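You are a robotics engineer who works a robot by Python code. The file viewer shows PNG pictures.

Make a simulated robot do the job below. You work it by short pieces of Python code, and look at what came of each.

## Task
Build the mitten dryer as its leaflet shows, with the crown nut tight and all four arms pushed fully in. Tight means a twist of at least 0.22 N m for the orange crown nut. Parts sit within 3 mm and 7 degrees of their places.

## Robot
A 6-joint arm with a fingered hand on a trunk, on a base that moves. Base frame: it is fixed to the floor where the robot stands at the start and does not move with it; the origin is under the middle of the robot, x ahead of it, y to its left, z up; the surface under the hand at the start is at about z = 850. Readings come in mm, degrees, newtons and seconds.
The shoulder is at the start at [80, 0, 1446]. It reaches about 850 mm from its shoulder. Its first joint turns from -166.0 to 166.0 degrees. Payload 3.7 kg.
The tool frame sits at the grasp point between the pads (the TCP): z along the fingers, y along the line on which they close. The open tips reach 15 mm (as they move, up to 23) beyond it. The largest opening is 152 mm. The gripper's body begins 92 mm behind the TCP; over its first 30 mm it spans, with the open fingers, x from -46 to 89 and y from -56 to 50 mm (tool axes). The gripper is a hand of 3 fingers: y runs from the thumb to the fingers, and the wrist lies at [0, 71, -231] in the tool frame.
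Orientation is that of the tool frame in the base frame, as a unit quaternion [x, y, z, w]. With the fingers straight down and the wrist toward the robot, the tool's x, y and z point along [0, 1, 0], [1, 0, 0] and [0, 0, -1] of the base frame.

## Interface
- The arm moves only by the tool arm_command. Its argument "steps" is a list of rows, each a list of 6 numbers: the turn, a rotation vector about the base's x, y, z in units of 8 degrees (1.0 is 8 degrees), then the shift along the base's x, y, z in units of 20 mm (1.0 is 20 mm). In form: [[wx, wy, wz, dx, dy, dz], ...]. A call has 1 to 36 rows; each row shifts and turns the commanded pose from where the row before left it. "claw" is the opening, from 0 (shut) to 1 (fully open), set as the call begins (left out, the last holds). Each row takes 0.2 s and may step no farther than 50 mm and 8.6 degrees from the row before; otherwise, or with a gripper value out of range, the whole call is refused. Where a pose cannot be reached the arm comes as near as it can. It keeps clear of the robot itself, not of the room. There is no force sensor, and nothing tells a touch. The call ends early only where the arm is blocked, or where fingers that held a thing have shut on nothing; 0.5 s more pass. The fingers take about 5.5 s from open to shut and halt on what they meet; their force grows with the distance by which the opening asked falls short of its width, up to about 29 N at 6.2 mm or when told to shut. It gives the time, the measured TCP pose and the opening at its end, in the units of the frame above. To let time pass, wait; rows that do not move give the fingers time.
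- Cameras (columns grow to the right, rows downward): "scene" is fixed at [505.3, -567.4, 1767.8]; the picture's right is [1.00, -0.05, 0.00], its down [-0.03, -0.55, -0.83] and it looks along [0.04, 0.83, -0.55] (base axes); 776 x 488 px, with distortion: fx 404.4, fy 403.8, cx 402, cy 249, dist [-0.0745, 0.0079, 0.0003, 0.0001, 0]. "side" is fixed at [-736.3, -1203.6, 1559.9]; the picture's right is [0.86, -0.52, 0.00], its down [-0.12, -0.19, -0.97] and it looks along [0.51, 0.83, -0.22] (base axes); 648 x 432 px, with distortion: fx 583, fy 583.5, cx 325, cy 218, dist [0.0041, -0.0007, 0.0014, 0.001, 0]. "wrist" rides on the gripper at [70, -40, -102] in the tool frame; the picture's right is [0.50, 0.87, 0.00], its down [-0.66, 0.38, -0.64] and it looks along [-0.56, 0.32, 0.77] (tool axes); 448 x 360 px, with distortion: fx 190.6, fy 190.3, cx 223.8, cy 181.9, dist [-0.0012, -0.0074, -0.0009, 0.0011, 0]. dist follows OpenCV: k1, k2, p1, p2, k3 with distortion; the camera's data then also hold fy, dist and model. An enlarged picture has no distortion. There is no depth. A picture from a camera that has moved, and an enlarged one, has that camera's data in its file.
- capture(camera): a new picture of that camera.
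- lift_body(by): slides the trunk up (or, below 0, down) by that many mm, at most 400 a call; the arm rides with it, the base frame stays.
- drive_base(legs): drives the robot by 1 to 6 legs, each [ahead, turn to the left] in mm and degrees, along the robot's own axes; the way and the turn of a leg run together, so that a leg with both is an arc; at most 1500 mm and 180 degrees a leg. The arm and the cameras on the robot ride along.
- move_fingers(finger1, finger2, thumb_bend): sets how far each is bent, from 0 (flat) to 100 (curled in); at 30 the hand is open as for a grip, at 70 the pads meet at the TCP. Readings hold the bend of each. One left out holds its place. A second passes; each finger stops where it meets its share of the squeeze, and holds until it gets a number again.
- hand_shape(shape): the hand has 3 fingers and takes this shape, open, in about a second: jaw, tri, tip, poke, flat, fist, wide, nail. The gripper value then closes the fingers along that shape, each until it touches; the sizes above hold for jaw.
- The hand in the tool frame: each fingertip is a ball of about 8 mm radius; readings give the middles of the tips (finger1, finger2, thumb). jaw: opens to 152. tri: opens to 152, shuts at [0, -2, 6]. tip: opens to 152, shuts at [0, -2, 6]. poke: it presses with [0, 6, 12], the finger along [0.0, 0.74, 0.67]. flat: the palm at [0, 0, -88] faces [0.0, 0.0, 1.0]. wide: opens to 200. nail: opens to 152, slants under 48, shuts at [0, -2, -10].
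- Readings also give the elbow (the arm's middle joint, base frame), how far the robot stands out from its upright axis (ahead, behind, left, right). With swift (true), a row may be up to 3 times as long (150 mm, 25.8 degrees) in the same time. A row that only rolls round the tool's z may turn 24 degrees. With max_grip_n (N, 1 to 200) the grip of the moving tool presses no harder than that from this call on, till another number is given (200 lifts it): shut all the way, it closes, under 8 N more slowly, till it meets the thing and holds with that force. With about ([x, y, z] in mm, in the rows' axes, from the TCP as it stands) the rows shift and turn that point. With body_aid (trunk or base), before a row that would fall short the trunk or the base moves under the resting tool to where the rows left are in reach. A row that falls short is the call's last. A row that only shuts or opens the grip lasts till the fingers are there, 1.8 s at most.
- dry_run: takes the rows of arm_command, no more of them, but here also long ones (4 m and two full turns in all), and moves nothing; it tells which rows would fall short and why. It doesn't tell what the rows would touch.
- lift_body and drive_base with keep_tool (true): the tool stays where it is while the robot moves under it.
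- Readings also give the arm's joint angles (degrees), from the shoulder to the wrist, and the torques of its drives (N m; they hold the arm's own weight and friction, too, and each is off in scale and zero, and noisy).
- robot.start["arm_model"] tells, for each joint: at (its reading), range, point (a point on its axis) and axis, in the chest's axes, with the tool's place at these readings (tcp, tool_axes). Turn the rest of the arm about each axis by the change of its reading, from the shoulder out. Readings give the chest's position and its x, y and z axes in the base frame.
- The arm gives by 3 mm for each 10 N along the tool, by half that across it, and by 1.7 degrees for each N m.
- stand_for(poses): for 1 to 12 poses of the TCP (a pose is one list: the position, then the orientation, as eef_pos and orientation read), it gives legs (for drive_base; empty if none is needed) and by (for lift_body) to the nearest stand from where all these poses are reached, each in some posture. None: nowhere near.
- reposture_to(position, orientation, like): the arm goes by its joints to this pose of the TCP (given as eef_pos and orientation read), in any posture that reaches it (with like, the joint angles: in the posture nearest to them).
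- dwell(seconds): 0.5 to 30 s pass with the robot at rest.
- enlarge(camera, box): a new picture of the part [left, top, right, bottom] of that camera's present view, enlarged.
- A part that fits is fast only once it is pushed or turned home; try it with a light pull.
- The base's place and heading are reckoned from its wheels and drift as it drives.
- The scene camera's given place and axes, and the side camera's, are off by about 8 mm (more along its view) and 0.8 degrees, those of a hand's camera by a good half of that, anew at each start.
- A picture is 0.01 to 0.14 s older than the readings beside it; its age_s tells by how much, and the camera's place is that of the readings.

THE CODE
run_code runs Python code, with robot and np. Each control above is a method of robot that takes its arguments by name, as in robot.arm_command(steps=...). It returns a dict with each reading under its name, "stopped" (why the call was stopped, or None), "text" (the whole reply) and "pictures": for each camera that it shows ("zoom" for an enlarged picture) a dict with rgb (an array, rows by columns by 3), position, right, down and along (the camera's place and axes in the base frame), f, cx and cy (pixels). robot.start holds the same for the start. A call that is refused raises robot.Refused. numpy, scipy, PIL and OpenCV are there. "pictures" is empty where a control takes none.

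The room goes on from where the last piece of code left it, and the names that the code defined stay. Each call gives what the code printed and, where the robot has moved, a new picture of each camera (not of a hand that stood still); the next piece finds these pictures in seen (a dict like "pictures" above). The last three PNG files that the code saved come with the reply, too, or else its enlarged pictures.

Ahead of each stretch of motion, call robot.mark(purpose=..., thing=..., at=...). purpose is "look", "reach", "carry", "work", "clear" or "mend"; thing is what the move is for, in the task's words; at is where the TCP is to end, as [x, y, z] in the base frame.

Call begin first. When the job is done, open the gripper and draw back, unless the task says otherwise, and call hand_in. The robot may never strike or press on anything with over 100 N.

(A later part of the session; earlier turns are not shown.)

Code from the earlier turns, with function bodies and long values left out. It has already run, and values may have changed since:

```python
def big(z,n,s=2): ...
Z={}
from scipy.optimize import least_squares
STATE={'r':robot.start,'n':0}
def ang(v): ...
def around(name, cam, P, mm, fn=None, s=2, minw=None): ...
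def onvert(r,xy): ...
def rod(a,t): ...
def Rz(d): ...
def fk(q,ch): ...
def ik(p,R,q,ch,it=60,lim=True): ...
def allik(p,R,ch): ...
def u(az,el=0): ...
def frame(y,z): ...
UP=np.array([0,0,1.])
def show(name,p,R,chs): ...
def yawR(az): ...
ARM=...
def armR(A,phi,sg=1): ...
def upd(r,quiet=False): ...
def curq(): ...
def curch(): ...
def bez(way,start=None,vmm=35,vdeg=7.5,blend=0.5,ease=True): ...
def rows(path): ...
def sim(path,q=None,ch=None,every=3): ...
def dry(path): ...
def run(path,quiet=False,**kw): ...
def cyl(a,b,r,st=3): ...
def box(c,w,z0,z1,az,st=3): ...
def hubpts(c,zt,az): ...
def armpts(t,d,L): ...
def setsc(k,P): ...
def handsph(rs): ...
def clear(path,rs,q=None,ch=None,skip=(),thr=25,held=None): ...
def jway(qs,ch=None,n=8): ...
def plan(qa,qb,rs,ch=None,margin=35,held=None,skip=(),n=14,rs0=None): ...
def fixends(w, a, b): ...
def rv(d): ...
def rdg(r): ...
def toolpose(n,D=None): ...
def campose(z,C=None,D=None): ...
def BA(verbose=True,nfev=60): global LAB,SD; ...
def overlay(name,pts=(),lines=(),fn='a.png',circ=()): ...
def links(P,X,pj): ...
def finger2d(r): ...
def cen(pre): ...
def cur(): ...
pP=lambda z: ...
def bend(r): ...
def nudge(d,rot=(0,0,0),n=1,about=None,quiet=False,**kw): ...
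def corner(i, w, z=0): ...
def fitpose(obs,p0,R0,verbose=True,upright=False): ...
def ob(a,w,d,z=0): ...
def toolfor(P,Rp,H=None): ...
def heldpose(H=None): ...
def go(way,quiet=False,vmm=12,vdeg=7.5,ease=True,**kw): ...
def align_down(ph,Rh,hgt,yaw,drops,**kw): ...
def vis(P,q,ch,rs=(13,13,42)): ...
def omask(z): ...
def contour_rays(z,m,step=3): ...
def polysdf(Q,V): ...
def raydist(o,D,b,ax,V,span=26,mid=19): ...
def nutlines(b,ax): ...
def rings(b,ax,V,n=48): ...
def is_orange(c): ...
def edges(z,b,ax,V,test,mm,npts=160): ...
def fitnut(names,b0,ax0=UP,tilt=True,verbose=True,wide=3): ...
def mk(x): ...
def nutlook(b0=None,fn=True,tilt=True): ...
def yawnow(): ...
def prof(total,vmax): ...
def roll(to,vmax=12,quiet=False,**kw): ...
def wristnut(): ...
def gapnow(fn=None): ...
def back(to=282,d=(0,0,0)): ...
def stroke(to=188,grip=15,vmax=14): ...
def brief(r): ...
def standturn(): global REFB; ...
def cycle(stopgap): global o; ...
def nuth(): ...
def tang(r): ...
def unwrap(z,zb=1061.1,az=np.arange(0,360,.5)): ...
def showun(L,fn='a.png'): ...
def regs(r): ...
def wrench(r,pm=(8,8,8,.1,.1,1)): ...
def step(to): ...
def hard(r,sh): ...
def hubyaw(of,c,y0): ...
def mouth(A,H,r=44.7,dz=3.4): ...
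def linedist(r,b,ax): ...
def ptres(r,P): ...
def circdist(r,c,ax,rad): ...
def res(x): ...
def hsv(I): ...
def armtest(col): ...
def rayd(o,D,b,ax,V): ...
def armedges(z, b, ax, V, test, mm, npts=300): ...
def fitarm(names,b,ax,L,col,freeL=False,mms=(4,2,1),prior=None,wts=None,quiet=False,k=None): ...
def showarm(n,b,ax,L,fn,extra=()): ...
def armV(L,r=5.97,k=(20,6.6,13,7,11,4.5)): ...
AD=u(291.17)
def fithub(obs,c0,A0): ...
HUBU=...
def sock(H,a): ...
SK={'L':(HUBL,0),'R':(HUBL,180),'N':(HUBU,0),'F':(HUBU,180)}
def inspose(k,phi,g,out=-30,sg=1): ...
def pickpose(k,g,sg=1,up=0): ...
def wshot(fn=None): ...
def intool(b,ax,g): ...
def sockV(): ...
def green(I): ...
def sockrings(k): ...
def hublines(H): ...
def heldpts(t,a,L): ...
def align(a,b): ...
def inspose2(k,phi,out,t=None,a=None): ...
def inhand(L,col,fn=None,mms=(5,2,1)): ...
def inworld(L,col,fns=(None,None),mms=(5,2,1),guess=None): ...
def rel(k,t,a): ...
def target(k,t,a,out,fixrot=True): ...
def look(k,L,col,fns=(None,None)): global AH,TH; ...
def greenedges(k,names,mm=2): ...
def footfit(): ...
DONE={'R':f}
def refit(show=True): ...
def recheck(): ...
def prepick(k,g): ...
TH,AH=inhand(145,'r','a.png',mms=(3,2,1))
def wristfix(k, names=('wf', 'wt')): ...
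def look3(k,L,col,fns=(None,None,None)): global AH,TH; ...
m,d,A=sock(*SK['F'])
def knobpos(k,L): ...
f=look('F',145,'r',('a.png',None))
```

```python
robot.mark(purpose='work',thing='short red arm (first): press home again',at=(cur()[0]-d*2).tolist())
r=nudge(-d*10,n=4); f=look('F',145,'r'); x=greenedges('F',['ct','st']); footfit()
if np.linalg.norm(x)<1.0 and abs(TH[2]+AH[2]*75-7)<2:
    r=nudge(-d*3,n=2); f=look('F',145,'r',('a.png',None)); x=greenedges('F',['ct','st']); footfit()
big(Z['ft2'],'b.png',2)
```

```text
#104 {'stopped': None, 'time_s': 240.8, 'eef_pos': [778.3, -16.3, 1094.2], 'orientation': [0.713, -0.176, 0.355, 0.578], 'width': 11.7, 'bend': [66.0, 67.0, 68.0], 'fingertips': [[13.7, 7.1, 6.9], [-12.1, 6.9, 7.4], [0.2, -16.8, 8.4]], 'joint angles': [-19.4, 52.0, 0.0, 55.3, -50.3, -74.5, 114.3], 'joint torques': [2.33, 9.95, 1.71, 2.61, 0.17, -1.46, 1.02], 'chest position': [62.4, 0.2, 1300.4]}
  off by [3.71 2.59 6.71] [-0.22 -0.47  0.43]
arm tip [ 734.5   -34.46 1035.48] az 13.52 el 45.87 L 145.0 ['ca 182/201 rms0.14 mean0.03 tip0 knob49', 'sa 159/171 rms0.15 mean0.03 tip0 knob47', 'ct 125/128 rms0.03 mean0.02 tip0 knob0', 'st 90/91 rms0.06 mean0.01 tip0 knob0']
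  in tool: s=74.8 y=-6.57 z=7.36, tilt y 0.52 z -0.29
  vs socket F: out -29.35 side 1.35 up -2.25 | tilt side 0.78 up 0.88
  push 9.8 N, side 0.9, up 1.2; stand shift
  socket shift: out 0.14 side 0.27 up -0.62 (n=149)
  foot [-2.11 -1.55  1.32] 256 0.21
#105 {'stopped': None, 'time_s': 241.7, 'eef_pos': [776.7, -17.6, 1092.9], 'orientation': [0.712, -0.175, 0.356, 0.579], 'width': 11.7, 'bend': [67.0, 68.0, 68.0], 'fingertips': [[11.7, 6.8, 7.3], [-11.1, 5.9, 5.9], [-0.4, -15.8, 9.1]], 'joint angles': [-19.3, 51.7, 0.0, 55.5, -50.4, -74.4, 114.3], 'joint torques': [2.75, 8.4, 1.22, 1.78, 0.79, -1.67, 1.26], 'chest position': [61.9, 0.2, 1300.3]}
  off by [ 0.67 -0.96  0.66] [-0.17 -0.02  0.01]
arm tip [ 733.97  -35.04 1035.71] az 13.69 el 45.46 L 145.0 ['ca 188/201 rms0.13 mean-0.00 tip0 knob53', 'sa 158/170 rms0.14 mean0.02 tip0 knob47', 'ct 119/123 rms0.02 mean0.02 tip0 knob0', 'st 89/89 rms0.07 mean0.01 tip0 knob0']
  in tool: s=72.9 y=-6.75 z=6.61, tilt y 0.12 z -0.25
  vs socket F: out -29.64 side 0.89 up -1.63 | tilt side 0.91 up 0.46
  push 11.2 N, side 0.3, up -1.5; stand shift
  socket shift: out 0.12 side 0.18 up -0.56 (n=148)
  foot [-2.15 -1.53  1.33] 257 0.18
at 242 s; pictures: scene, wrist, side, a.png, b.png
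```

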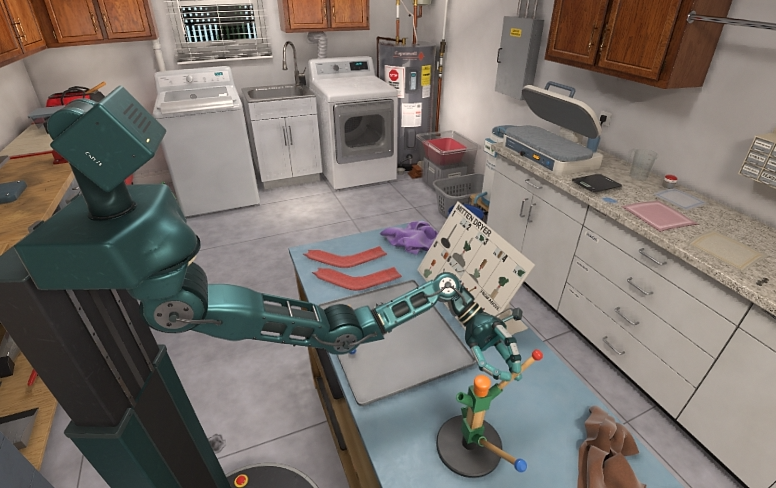

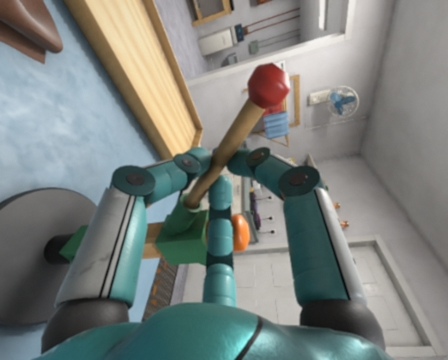

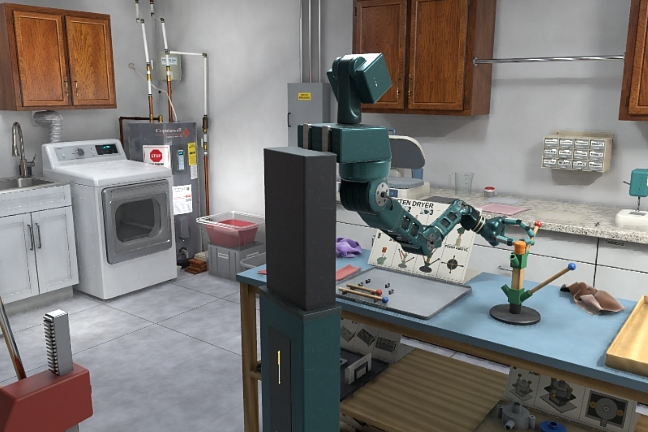

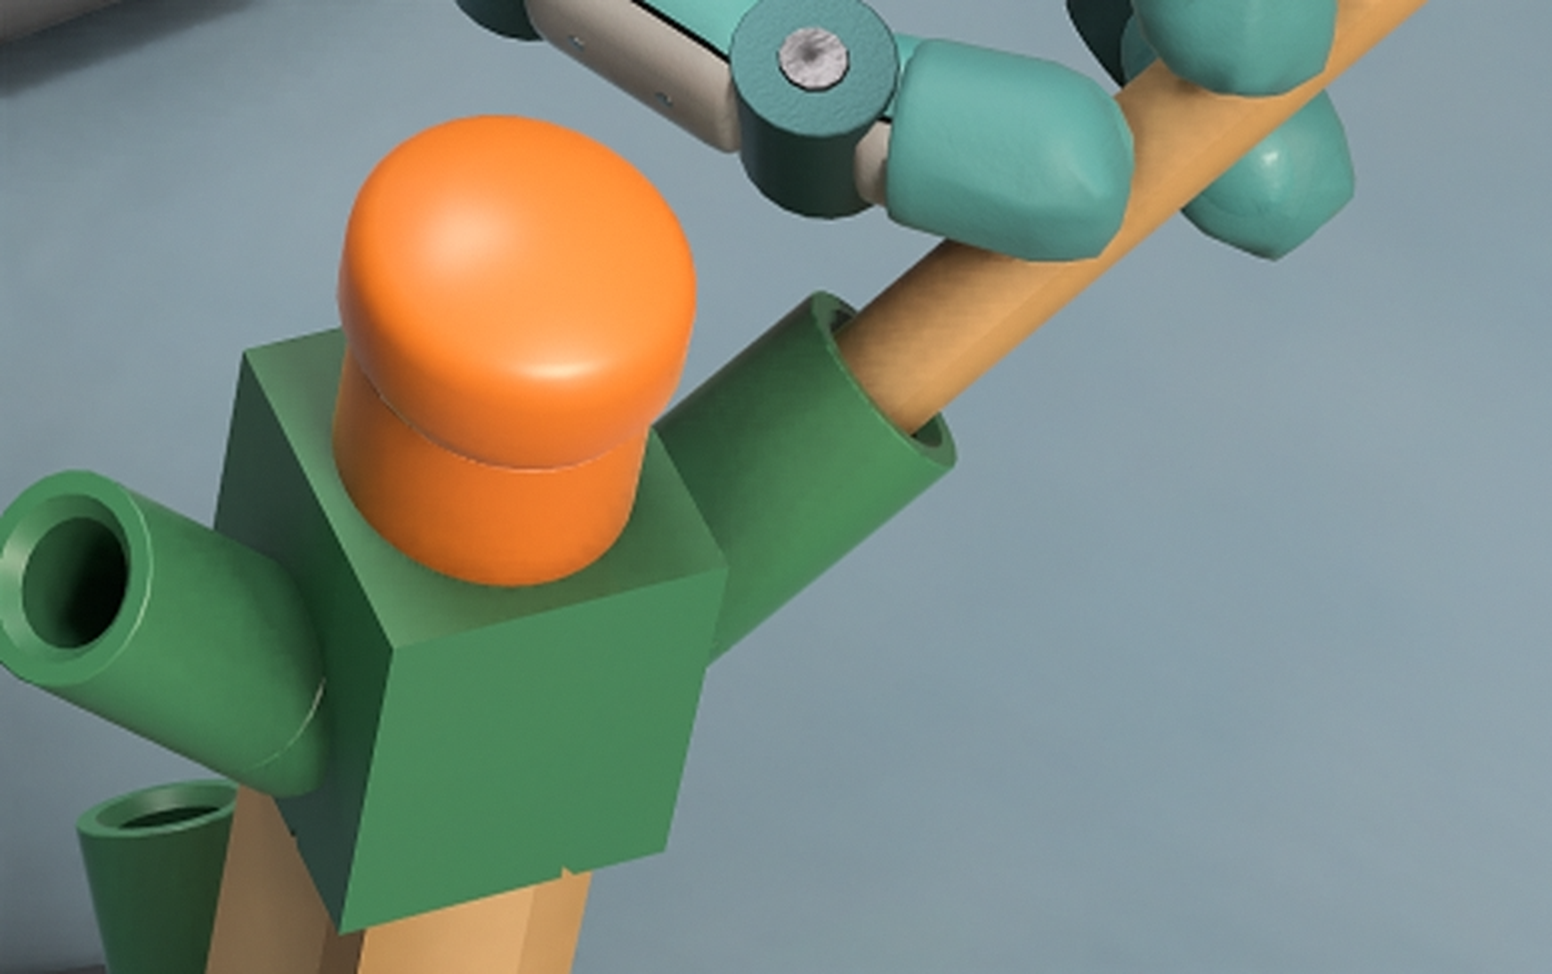

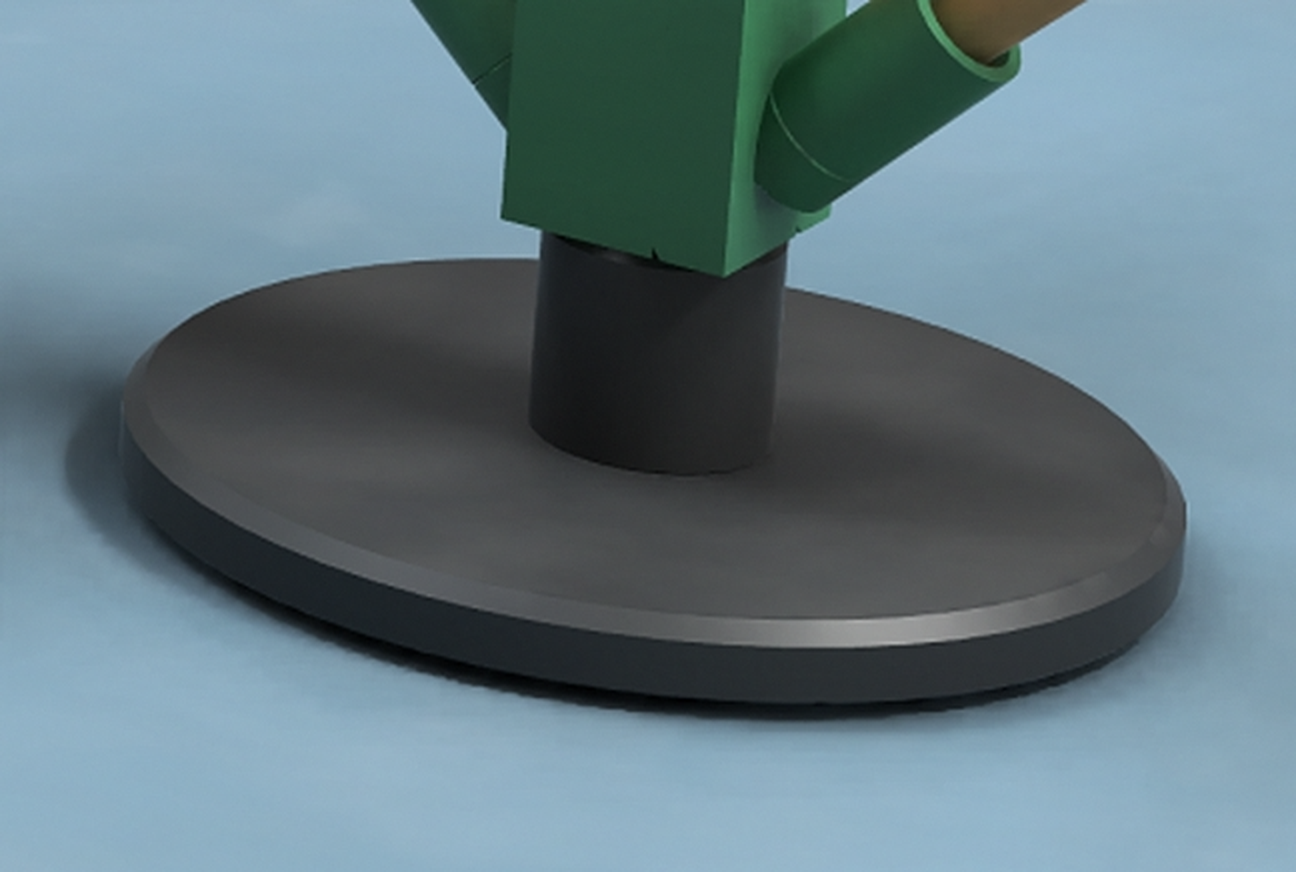

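```python
robot.mark(purpose='clear',thing='short red arm (first)',at=(cur()[0]-cur()[1][:,2]*35+d*12).tolist())
r=nudge(d*8,n=3); print(wrench(r)[0])
r=upd(robot.arm_command(steps=[[0]*6],claw=0.215))
f=look('F',145,'r',('a.png','b.png')); DONE['F']=f; setsc('inF',armpts(*f,145))
setsc('nut',cyl(HUBU['c'],HUBU['c']+UP*38,17))
p,R=cur(); w0=(p+R@np.array([3,-1,-10]),R); a=(p+R@np.array([14,-1,-36]),R); b=pickpose('r1',76,up=60)
qa,_=ik(*a,curq(),curch()); qb=[q for q in allik(*b,curch()) if q[4]<0][0]; print(qa,qb)
w=fixends(plan(qa,qb,(25,25,25),margin=45),a,b)
path=bez(w+[pickpose('r1',76,up=20)],vmm=35,vdeg=8.4); print(len(path)); sim(path,every=6); clear(path,(25,25,25),thr=60)
fine=bez(w[:3],vmm=4); clear(fine,(25,25,25),thr=30); clear(fine[10:],(25,25,25),thr=40)
```

```text
#106 {'stopped': None, 'time_s': 242.7, 'eef_pos': [778.9, -17.6, 1092.8], 'orientation': [0.714, -0.177, 0.351, 0.579], 'width': 11.7, 'bend': [66.0, 67.0, 68.0], 'fingertips': [[11.7, 6.8, 7.3], [-11.7, 6.9, 6.8], [-0.4, -15.8, 9.1]], 'joint angles': [-19.3, 52.6, 0.0, 54.0, -50.2, -74.6, 114.7], 'joint torques': [1.67, 14.42, 1.57, 3.54, -0.35, 0.25, 0.5], 'chest position': [61.1, -0.1, 1300.0]}
  off by [-4.1  -1.01 -5.91] [ 0.28  0.45 -0.38]
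[ 1.24  1.11 -2.28 -0.01  0.03 -0.62]
#107 {'stopped': None, 'time_s': 243.4, 'eef_pos': [779.1, -18.0, 1091.6], 'orientation': [0.715, -0.177, 0.351, 0.578], 'width': 8.3, 'bend': [66.0, 66.0, 67.0], 'fingertips': [[14.7, 8.1, 6.7], [-12.5, 8.1, 7.2], [0.2, -19.0, 8.4]], 'joint angles': [-19.3, 52.6, 0.0, 54.0, -50.2, -74.6, 114.8], 'joint torques': [1.73, 13.92, 1.6, 4.5, -0.54, 0.43, 0.3], 'chest position': [61.2, -0.1, 1300.0]}
arm tip [ 732.66  -36.12 1037.46] az 12.14 el 42.79 L 145.0 ['ca 194/210 rms0.14 mean-0.01 tip0 knob53', 'sa 170/186 rms0.14 mean0.03 tip0 knob50', 'ct 137/140 rms0.07 mean0.05 tip1 knob0', 'st 83/88 rms0.05 mean0.03 tip0 knob0']
  in tool: s=73.0 y=-5.92 z=8.40, tilt y -2.13 z 0.53
  vs socket F: out -29.47 side 0.11 up 0.68 | tilt side -0.19 up -2.21
  push 1.9 N, side 0.1, up 0.0; stand shift
[-22.72  56.43  48.3  -51.99 -75.99 118.43] [ -58.83   28.98  102.45  -23.31  -97.21 -152.5 ]
37
0 [ 779.  -18. 1092.] [-19.  53.  54. -50. -74. 115.] e0.0 dq0 elb [ 417.   96. 1120.] wr [ 663.  182. 1161.]
6 [ 735.   71. 1083.] [-30.  36.  72. -60. -77.  85.] e0.0 dq8 elb [ 340.  114. 1045.] wr [ 566.  243. 1092.]
12 [ 669.  140. 1052.] [-35.  13.  98. -62. -71.  37.] e0.0 dq9 elb [230.  63. 975.] wr [ 439.  212. 1036.]
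18 [ 606.  210. 1023.] [-37.   1. 118. -52. -67. -21.] e0.0 dq10 elb [174.  25. 959.] wr [ 370.  172. 1057.]
24 [542. 276. 993.] [-40.   5. 128. -35. -76. -82.] e0.0 dq9 elb [192.  42. 963.] wr [ 357.  181. 1116.]
30 [474. 338. 956.] [ -49.   18.  119.  -25.  -90. -128.] e0.0 dq6 elb [233. 105. 987.] wr [ 367.  258. 1156.]
36 [422. 381. 895.] [ -59.   26.   99.  -23.  -91. -150.] e0.0 dq2 elb [ 234.  153. 1007.] wr [ 356.  355. 1125.]
clear: {'post': (19.5, 'f2', 0), 'table': (27.9, 'f1', 36), 'b1': (24.0, 'f2', 36), 'r1': (13.4, 'f1', 36), 'spacer': (57.3, 'f2', 0), 'hub2': (11.2, 'f2', 0), 'nut': (7.1, 'f2', 0), 'crb1': (28.7, 'f2', 36), 'crr1': (14.9, 'f1', 36), 'crb2': (46.1, 'th', 36), 'inF': (3.9, 'f2', 0)}
clear: {'post': (19.5, 'f2', 0), 'hub2': (11.2, 'f2', 0), 'nut': (7.1, 'f2', 0), 'inF': (3.9, 'f2', 0)}
clear: {'hub2': (35.2, 'f2', 0), 'nut': (32.3, 'f2', 0), 'inF': (25.9, 'f2', 0)}
at 244 s; pictures: scene, wrist, side, a.png, b.png
```

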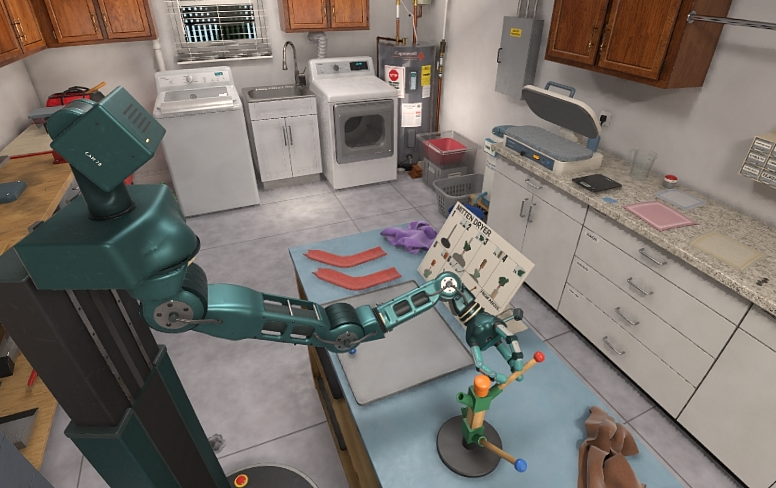

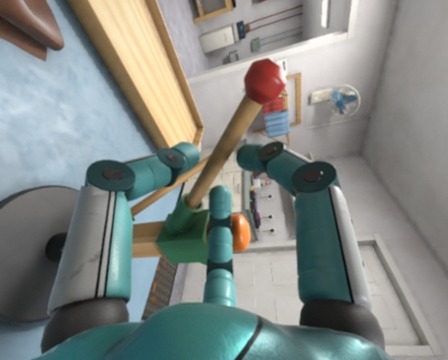

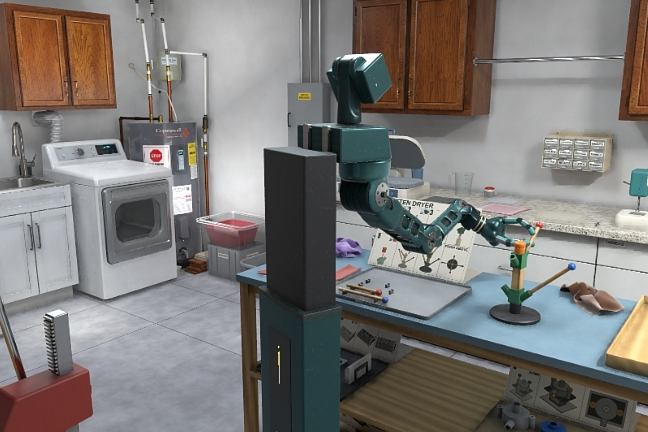

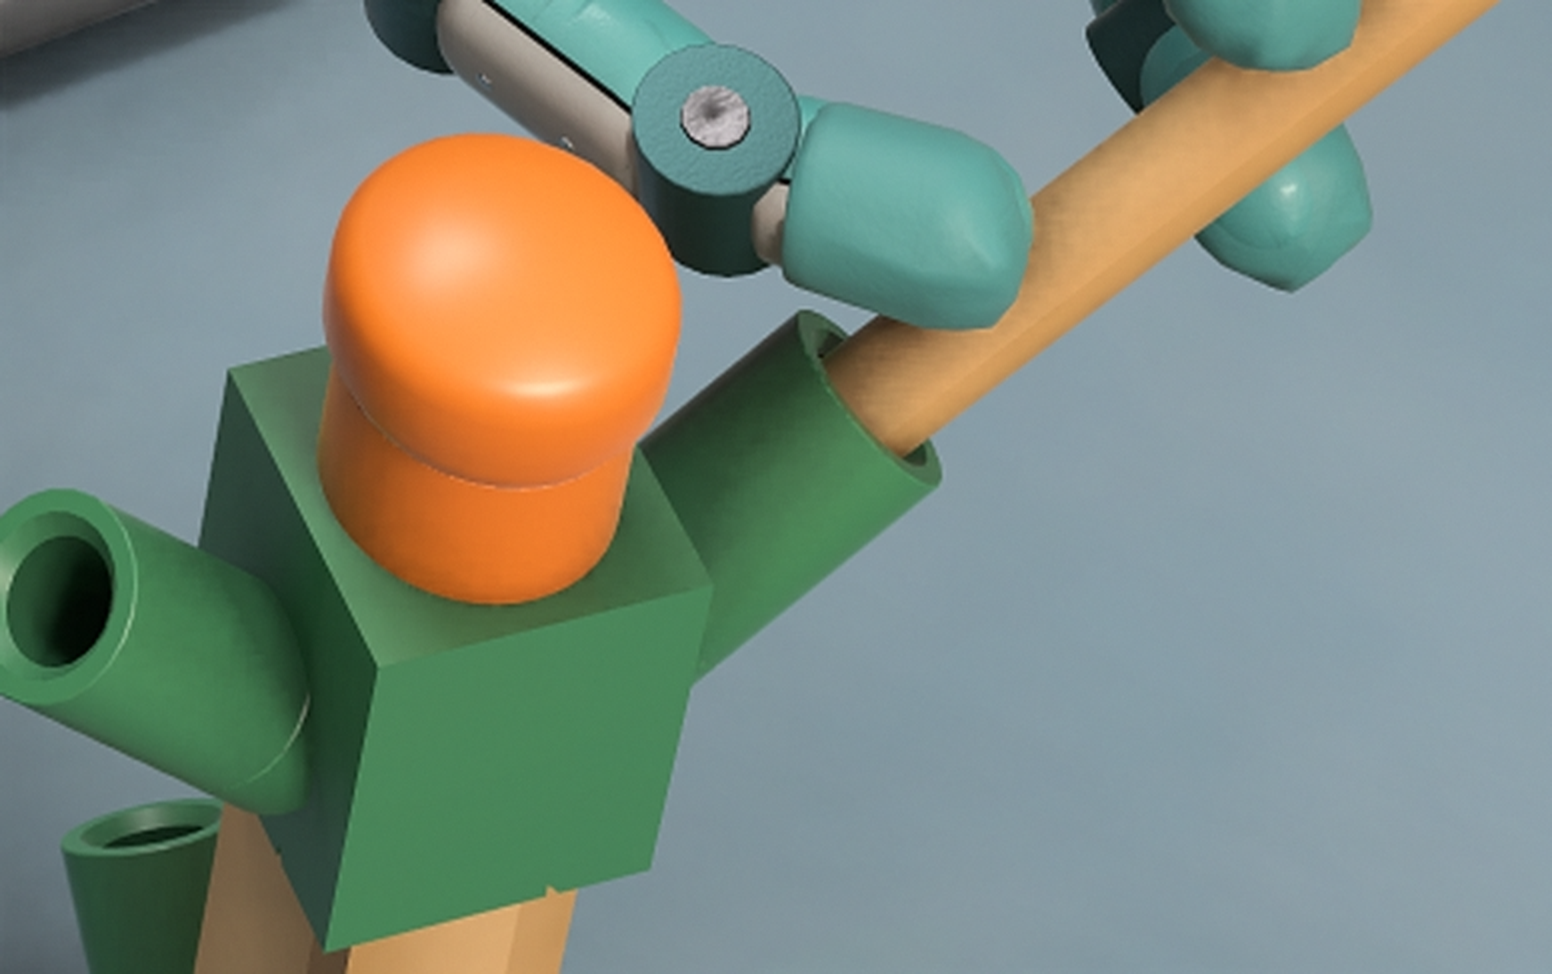

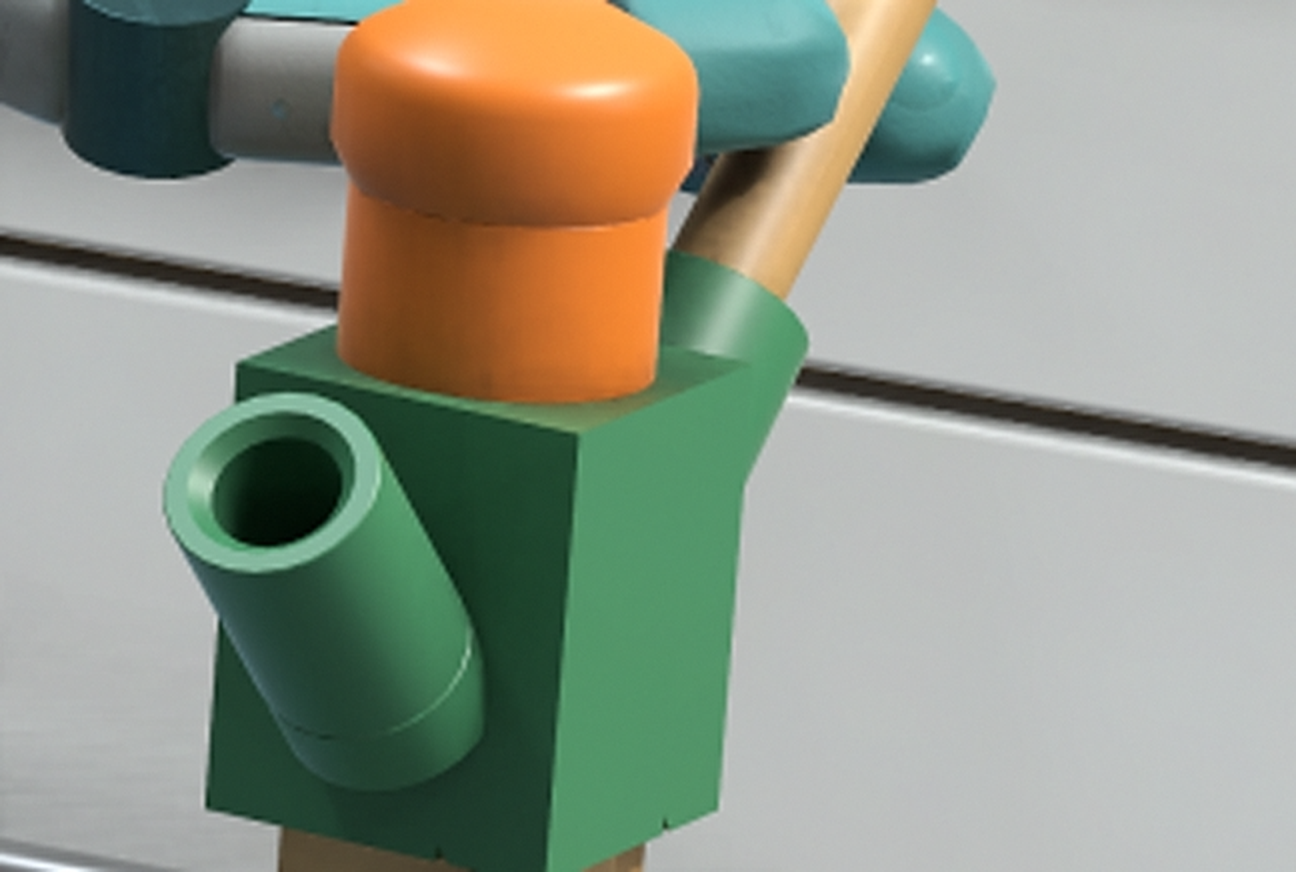

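```python
robot.mark(purpose='reach',thing='short red arm (second)',at=pickpose('r1',76)[0].tolist())
r=run(path)
refit(); recheck(); prepick('r1',76)
```

```text
#108 {'stopped': None, 'time_s': 251.5, 'eef_pos': [422.0, 380.3, 896.3], 'orientation': [0.826, -0.563, -0.001, 0.001], 'width': 33.0, 'bend': [61.0, 61.0, 62.0], 'fingertips': [[20.3, 12.3, 6.0], [-20.4, 11.9, 6.1], [-0.2, -24.6, 5.8]], 'joint angles': [-58.8, 25.8, 0.0, 98.7, -22.9, -90.9, -150.0], 'joint torques': [1.55, 9.81, 1.76, 4.36, -0.26, 0.65, 0.25], 'chest position': [61.1, -0.2, 1300.1]}
  off by [-0.43 -1.    1.39] [-0.06  0.15  0.28]
hub LR [709.84 -41.   945.35] 104.63 578 628
hub NF [ 709.76  -41.31 1061.03] 192.51 580 641
arm tip [715.8  -63.88 921.6 ] az -74.81 el 42.87 L 200.0 ['ca 238/261 rms0.22 mean0.01 tip0 knob60', 'sa 247/254 rms0.15 mean-0.05 tip0 knob42', 'ct 169/172 rms0.11 mean-0.01 tip0 knob0', 'st 169/169 rms0.06 mean-0.02 tip0 knob0']
  vs socket R: out -29.40 side -0.01 up 0.34 | tilt side 0.41 up -2.13
arm tip [ 732.83  -35.92 1037.41] az 11.90 el 42.76 L 145.0 ['ca 225/240 rms0.12 mean-0.00 tip0 knob52', 'sa 211/223 rms0.12 mean0.04 tip0 knob49', 'ct 169/169 rms0.07 mean0.01 tip0 knob0', 'st 121/121 rms0.02 mean0.02 tip0 knob0']
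  vs socket F: out -29.28 side 0.27 up 0.40 | tilt side -0.45 up -2.24
arm tip [400.09 453.45 868.15] az -68.99 el -0.10 L 145.0 ['wf 218/300 rms0.24 mean-0.10 tip12 knob70', 'wa 262/269 rms0.10 mean0.03 tip18 knob0']
[ 0.09 -0.42 -0.28]
  in tool: s=76.3 y=-6.27 z=28.15, tilt y 0.43 z 0.10
  in tool: s=76.7 y=-6.34 z=27.87, tilt y 0.28 z 0.00
at 251 s; pictures: scene, wrist, side, a.png, b.png, c.png
```

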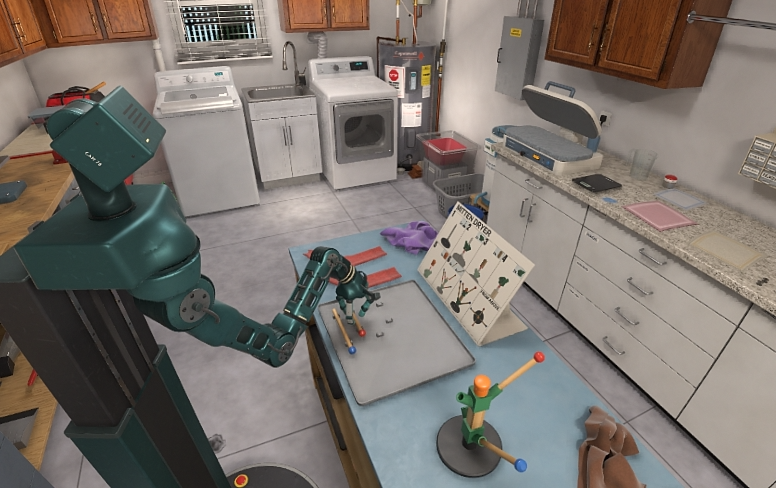

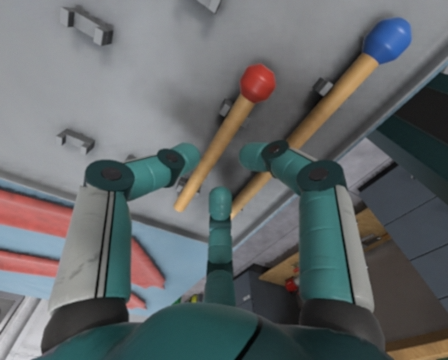

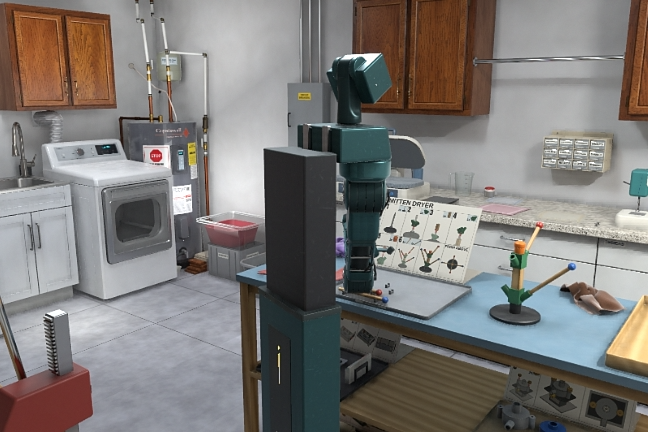

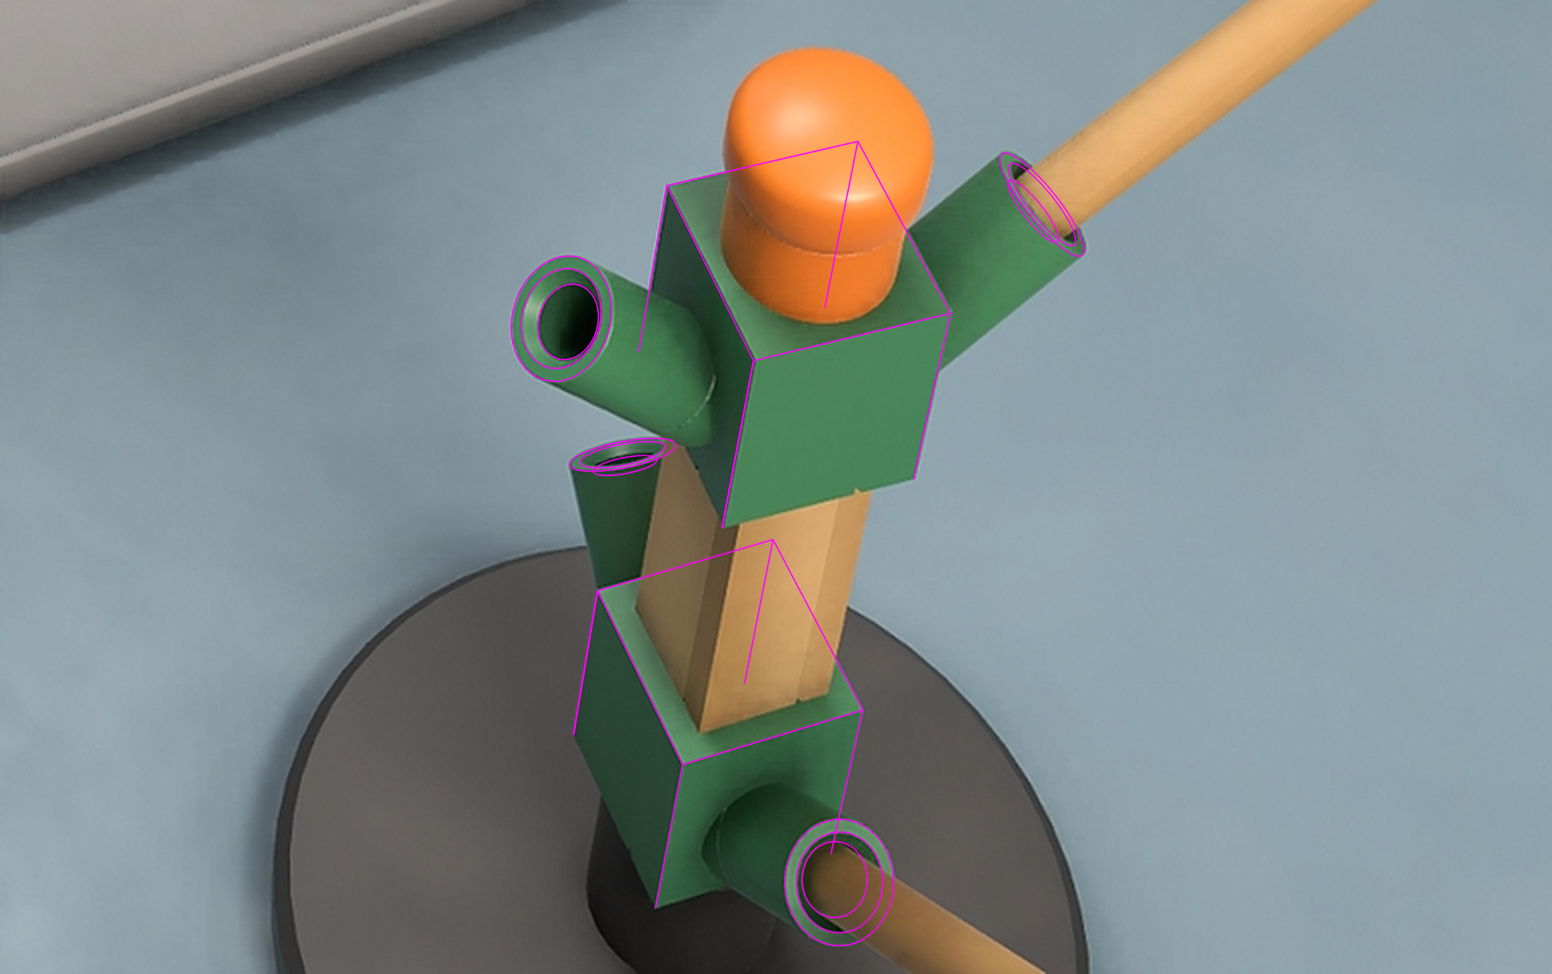

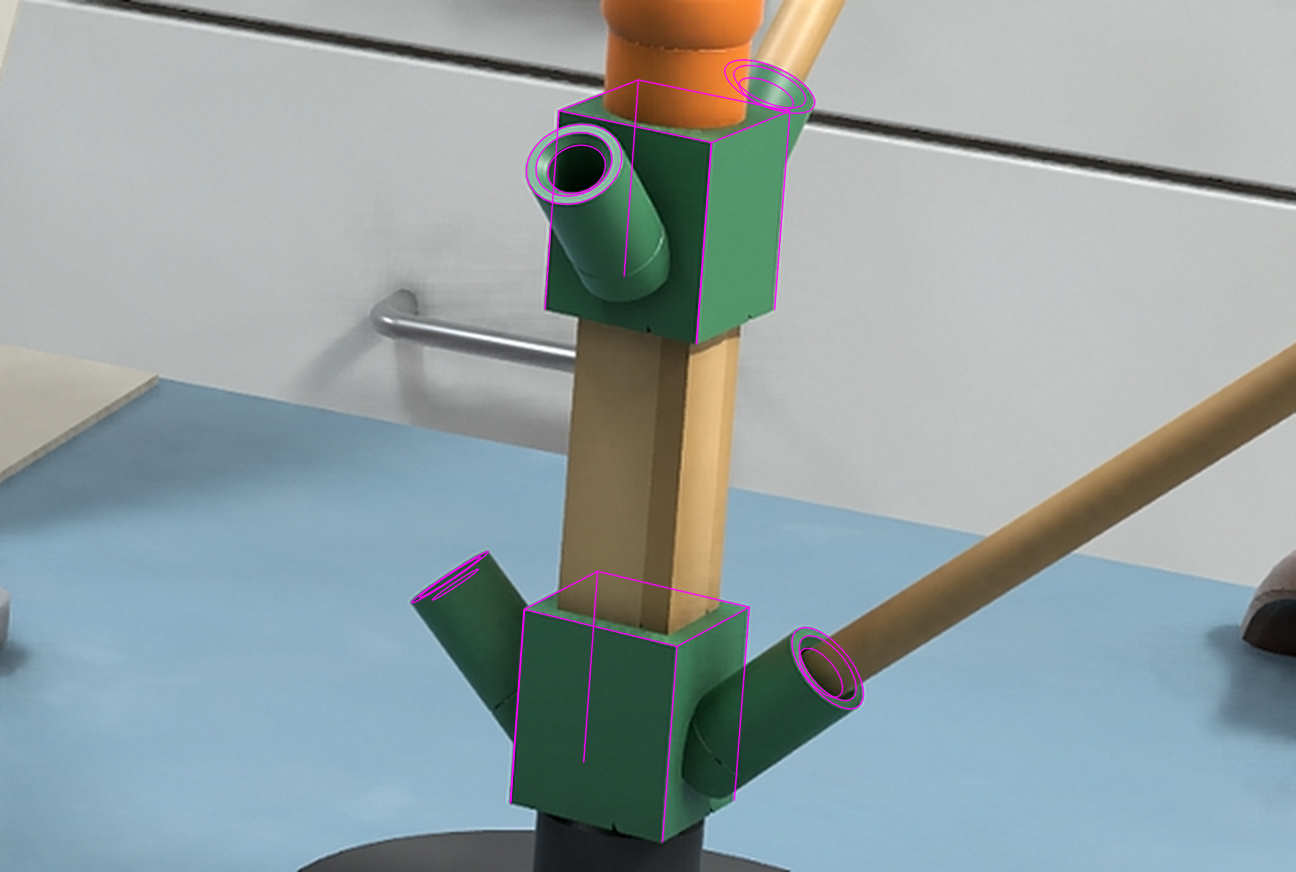

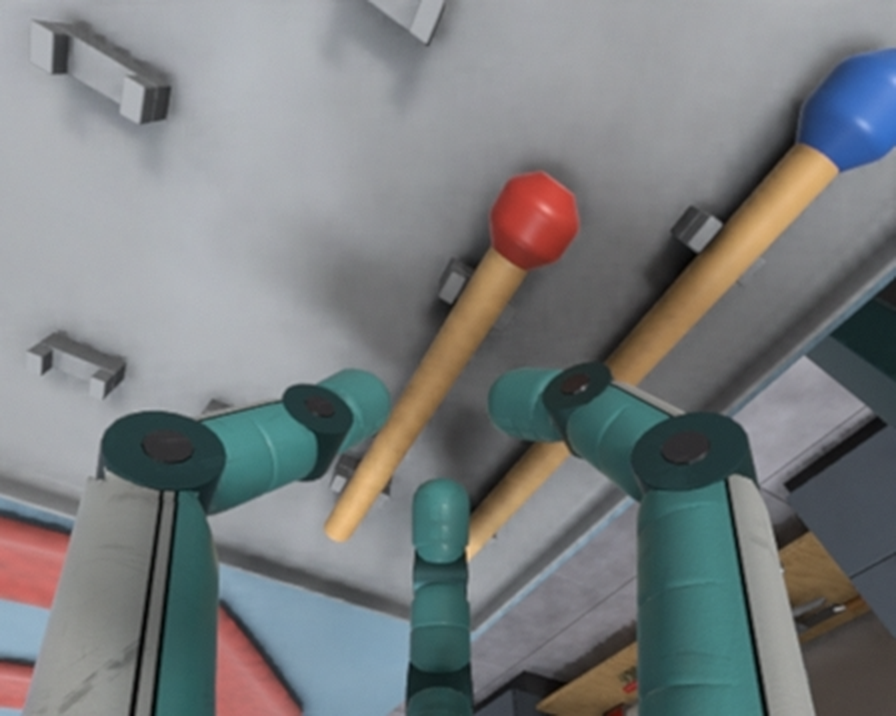

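```python
p,R=cur()
r=go([(p+R@np.array([-.5,-1.0,8]),yawR(201.17)),(p+R@np.array([-.5,-1.0,20.7]),yawR(201.17))],vmm=9)
t,L=ARM['r1']; wshot(); f=fitarm(['wf'],t,AD,L,'r'); TH,AH=intool(f[0],f[1],0); c=TH+AH*76
if abs(c[2]-7.2)<1.8 and abs(c[1]+5)<2.5:
    r=upd(robot.move_fingers(finger1=bend(12.5),finger2=bend(12.5),thumb_bend=bend(8)))
    TH,AH=inhand(145,'r','a.png',mms=(3,2,1)); print(wrench(r)[0])
    setsc('r1',None); p,R=cur()
    a=(p+UP*40,R); b=inspose2('N',95,30)
    qa,_=ik(*a,curq(),curch()); S=[q for q in allik(*b,curch()) if q[4]<0]; print(qa,S)
    w=fixends(plan(qa,S[0],(15,15,16),margin=45,held=heldpts(TH,AH,145)),a,b)
    path=bez(w+[inspose2('N',95,7)],vmm=35,vdeg=8.4); print(len(path)); sim(path); clear(path[3:],(15,15,16),qa,thr=70,held=heldpts(TH,AH,145))
    print([ (P+Q@TH).round().tolist() for P,Q in path[-8:]], sock(*SK['N']))
```

```text
#109 {'stopped': None, 'time_s': 252.9, 'eef_pos': [422.2, 382.8, 874.9], 'orientation': [0.824, -0.567, -0.002, 0.002], 'width': 33.0, 'bend': [61.0, 61.0, 62.0], 'fingertips': [[20.3, 12.3, 6.0], [-20.4, 11.9, 6.1], [-0.2, -24.6, 5.8]], 'joint angles': [-58.8, 24.7, 0.0, 95.8, -23.1, -87.4, -147.9], 'joint torques': [1.1, 10.81, 1.63, 3.84, -0.3, 0.66, 0.31], 'chest position': [61.3, -0.2, 1300.1]}
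  off by [-0.06  1.26 -0.1 ] [-0.01  0.28 -0.26]
arm tip [399.61 454.67 867.7 ] az -69.10 el -0.10 L 145.0 ['wf 211/300 rms0.20 mean-0.03 tip14 knob69']
  in tool: s=76.0 y=-4.74 z=7.80, tilt y 0.00 z 0.01
#110 {'stopped': None, 'time_s': 254.1, 'eef_pos': [423.4, 383.2, 875.6], 'orientation': [0.824, -0.567, -0.002, 0.001], 'width': 12.2, 'bend': [65.0, 65.0, 69.0], 'fingertips': [[15.4, 7.4, 7.2], [-16.0, 8.7, 7.3], [-0.1, -15.5, 8.4]], 'joint angles': [-58.8, 24.7, 0.0, 95.7, -23.2, -87.3, -147.9], 'joint torques': [1.21, 9.7, 1.75, 3.55, 0.02, 0.19, 0.26], 'chest position': [61.6, 0.0, 1300.1]}
arm tip [399.5  453.87 867.9 ] az -68.82 el -0.18 L 145.0 ['wf 201/300 rms0.23 mean-0.05 tip11 knob68', 'wt 227/234 rms0.13 mean0.04 tip30 knob0']
  in tool: s=75.4 y=-3.70 z=7.88, tilt y -0.28 z 0.10
[-1.48 -0.37 -0.92 -0.04  0.01  0.01]
[ -58.76   27.58  100.16  -23.13  -94.03 -150.83] [array([ -23.16,   14.08,  102.77, -110.05,  -56.88, -158.65])]
20
0 [423. 382. 876.] [ -59.   25.   96.  -23.  -87. -148.] e0.0 dq0 elb [ 232.  149. 1004.] wr [ 358.  357. 1106.]
3 [437. 352. 928.] [ -59.   27.  104.  -31.  -96. -154.] e0.0 dq7 elb [ 236.  158. 1011.] wr [ 349.  350. 1153.]
6 [470. 267. 967.] [ -60.   24.  110.  -53.  -99. -163.] e0.0 dq7 elb [ 227.  146. 1002.] wr [ 335.  331. 1157.]
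9 [ 503.  183. 1006.] [ -57.   20.  111.  -72.  -92. -168.] e0.0 dq6 elb [224. 125. 992.] wr [ 345.  309. 1137.]
12 [ 533.   98. 1048.] [ -49.   16.  110.  -87.  -81. -169.] e0.0 dq4 elb [223.  95. 981.] wr [ 375.  271. 1106.]
15 [ 562.   14. 1091.] [ -37.   13.  108.  -99.  -68. -165.] e0.0 dq5 elb [232.  68. 976.] wr [ 426.  213. 1081.]
18 [ 595.  -59. 1122.] [ -23.   15.  100. -111.  -57. -156.] e0.0 dq4 elb [253.  47. 979.] wr [ 485.  146. 1058.]
19 [ 605.  -57. 1113.] [ -23.   16.   96. -113.  -58. -153.] e0.0 dq4 elb [259.  49. 981.] wr [ 494.  148. 1048.]
clear: {'post': (40.8, 'held', 16), 'table': (58.7, 'held', 0), 'b1': (52.7, 'f2', 0), 'spacer': (54.4, 'held', 16), 'hub2': (1.0, 'held', 16), 'nut': (28.6, 'held', 16), 'crb1': (60.7, 'f1', 0), 'crr1': (42.4, 'held', 0), 'crb2': (53.6, 'held', 0), 'inF': (67.1, 'held', 16)}
[[570.0, 138.0, 995.0], [584.0, 104.0, 1008.0], [599.0, 70.0, 1023.0], [612.0, 36.0, 1039.0], [626.0, 2.0, 1054.0], [638.0, -33.0, 1069.0], [652.0, -54.0, 1072.0], [661.0, -52.0, 1063.0]] (array([ 666.15,  -50.99, 1057.83]), array([-0.69, -0.15,  0.71]), np.float64(192.50897278703732))
at 254 s; pictures: scene, wrist, side, a.png
```

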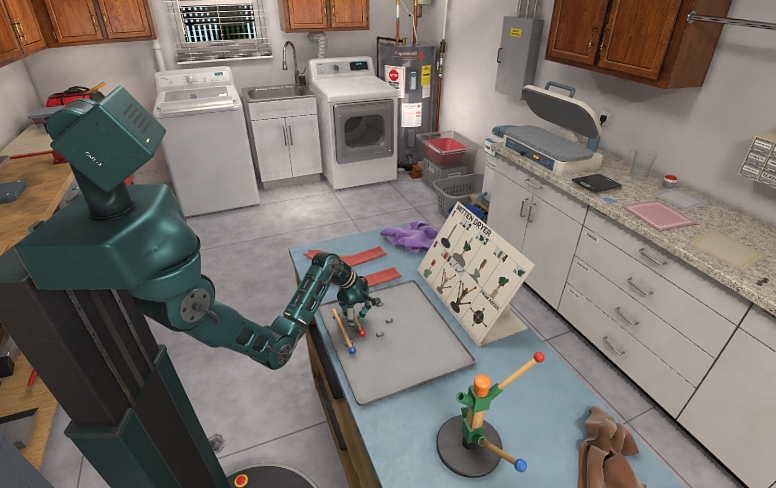

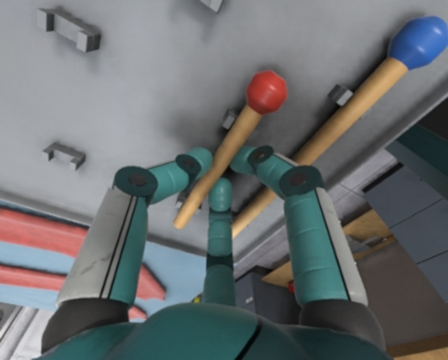

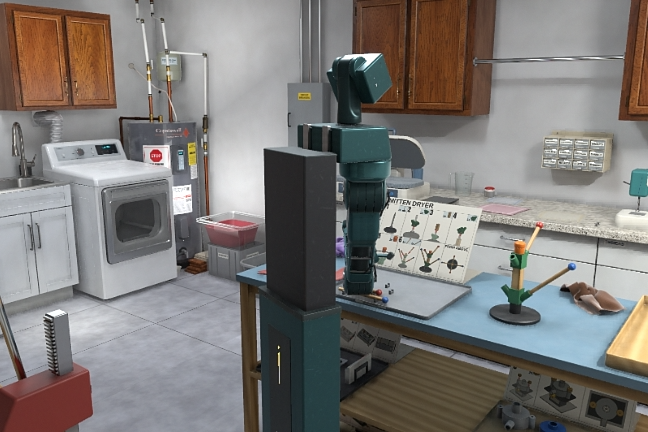

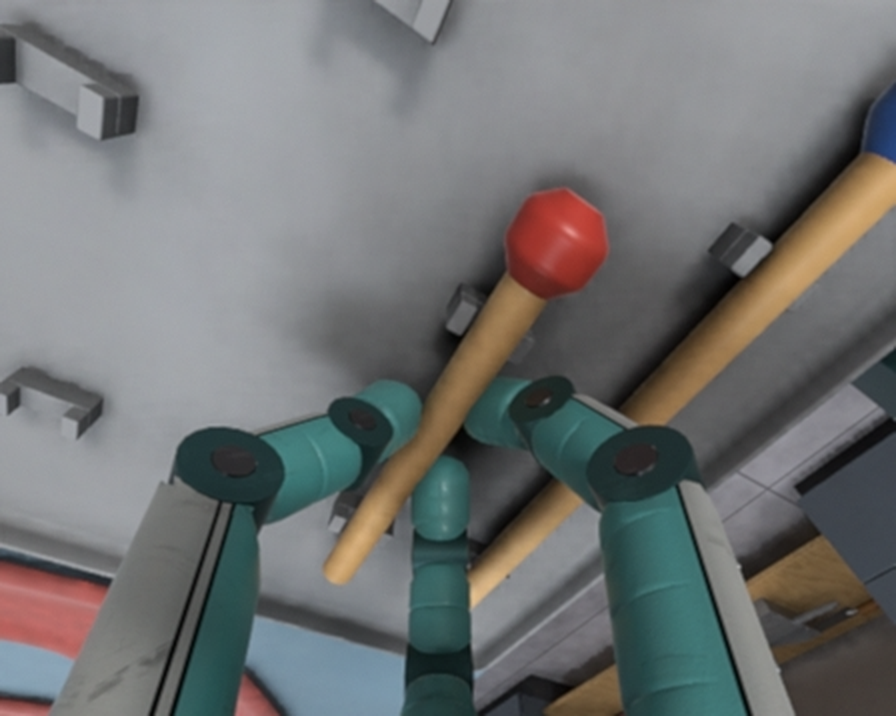

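```python
path=bez(w+[inspose2('N',95,8)],vmm=28,vdeg=7.5)
dr=robot.dry_run(steps=rows(path)); print(dr['text'][:200])
if 'every row is in reach' in dr['text']:
    robot.mark(purpose='carry',thing='short red arm (second) to the near socket of the upper hub',at=inspose2('N',95,0)[0].tolist())
    r=run(path)
    m,d,A=sock(*SK['N']); f=look3('N',145,'r',('a.png','b.png','c.png')); W0=wrench(r)[0]
```

```text
every row is in reach
fingertips at the last pose, as now bent (base frame): [[589.0, -69.0, 1118.0], [609.0, -64.0, 1096.0], [615.0, -61.0, 1124.0]]
#111 {'stopped': None, 'time_s': 259.2, 'eef_pos': [603.0, -56.8, 1112.8], 'orientation': [0.347, -0.587, 0.708, 0.183], 'width': 12.2, 'bend': [65.0, 64.0, 69.0], 'fingertips': [[14.9, 9.1, 8.1], [-16.0, 8.7, 7.3], [0.0, -14.6, 8.4]], 'joint angles': [-22.7, 15.4, 0.0, 97.0, -112.9, -57.9, -153.6], 'joint torques': [1.74, 8.17, 1.11, 4.02, -0.81, 0.41, 0.17], 'chest position': [61.2, 0.0, 1300.1]}
  off by [-1.59 -0.66 -0.71] [-0.42  0.06  0.09]
  wrist off [0.04 0.08 1.95] [('ca', 253, 284), ('sa', 203, 236), ('ct', 246, 250), ('st', 156, 156), ('wf', 144, 256), ('wt', 154, 179)]
  in tool: s=75.8 y=-2.05 z=6.62, tilt y -0.28 z -0.58
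  vs socket N: out 8.31 side 0.36 up -3.52 | tilt side -0.90 up 0.08
  push 0.2 N, side -0.1, up -0.2
at 259 s; pictures: scene, wrist, side, c.png, a.png, b.png
```

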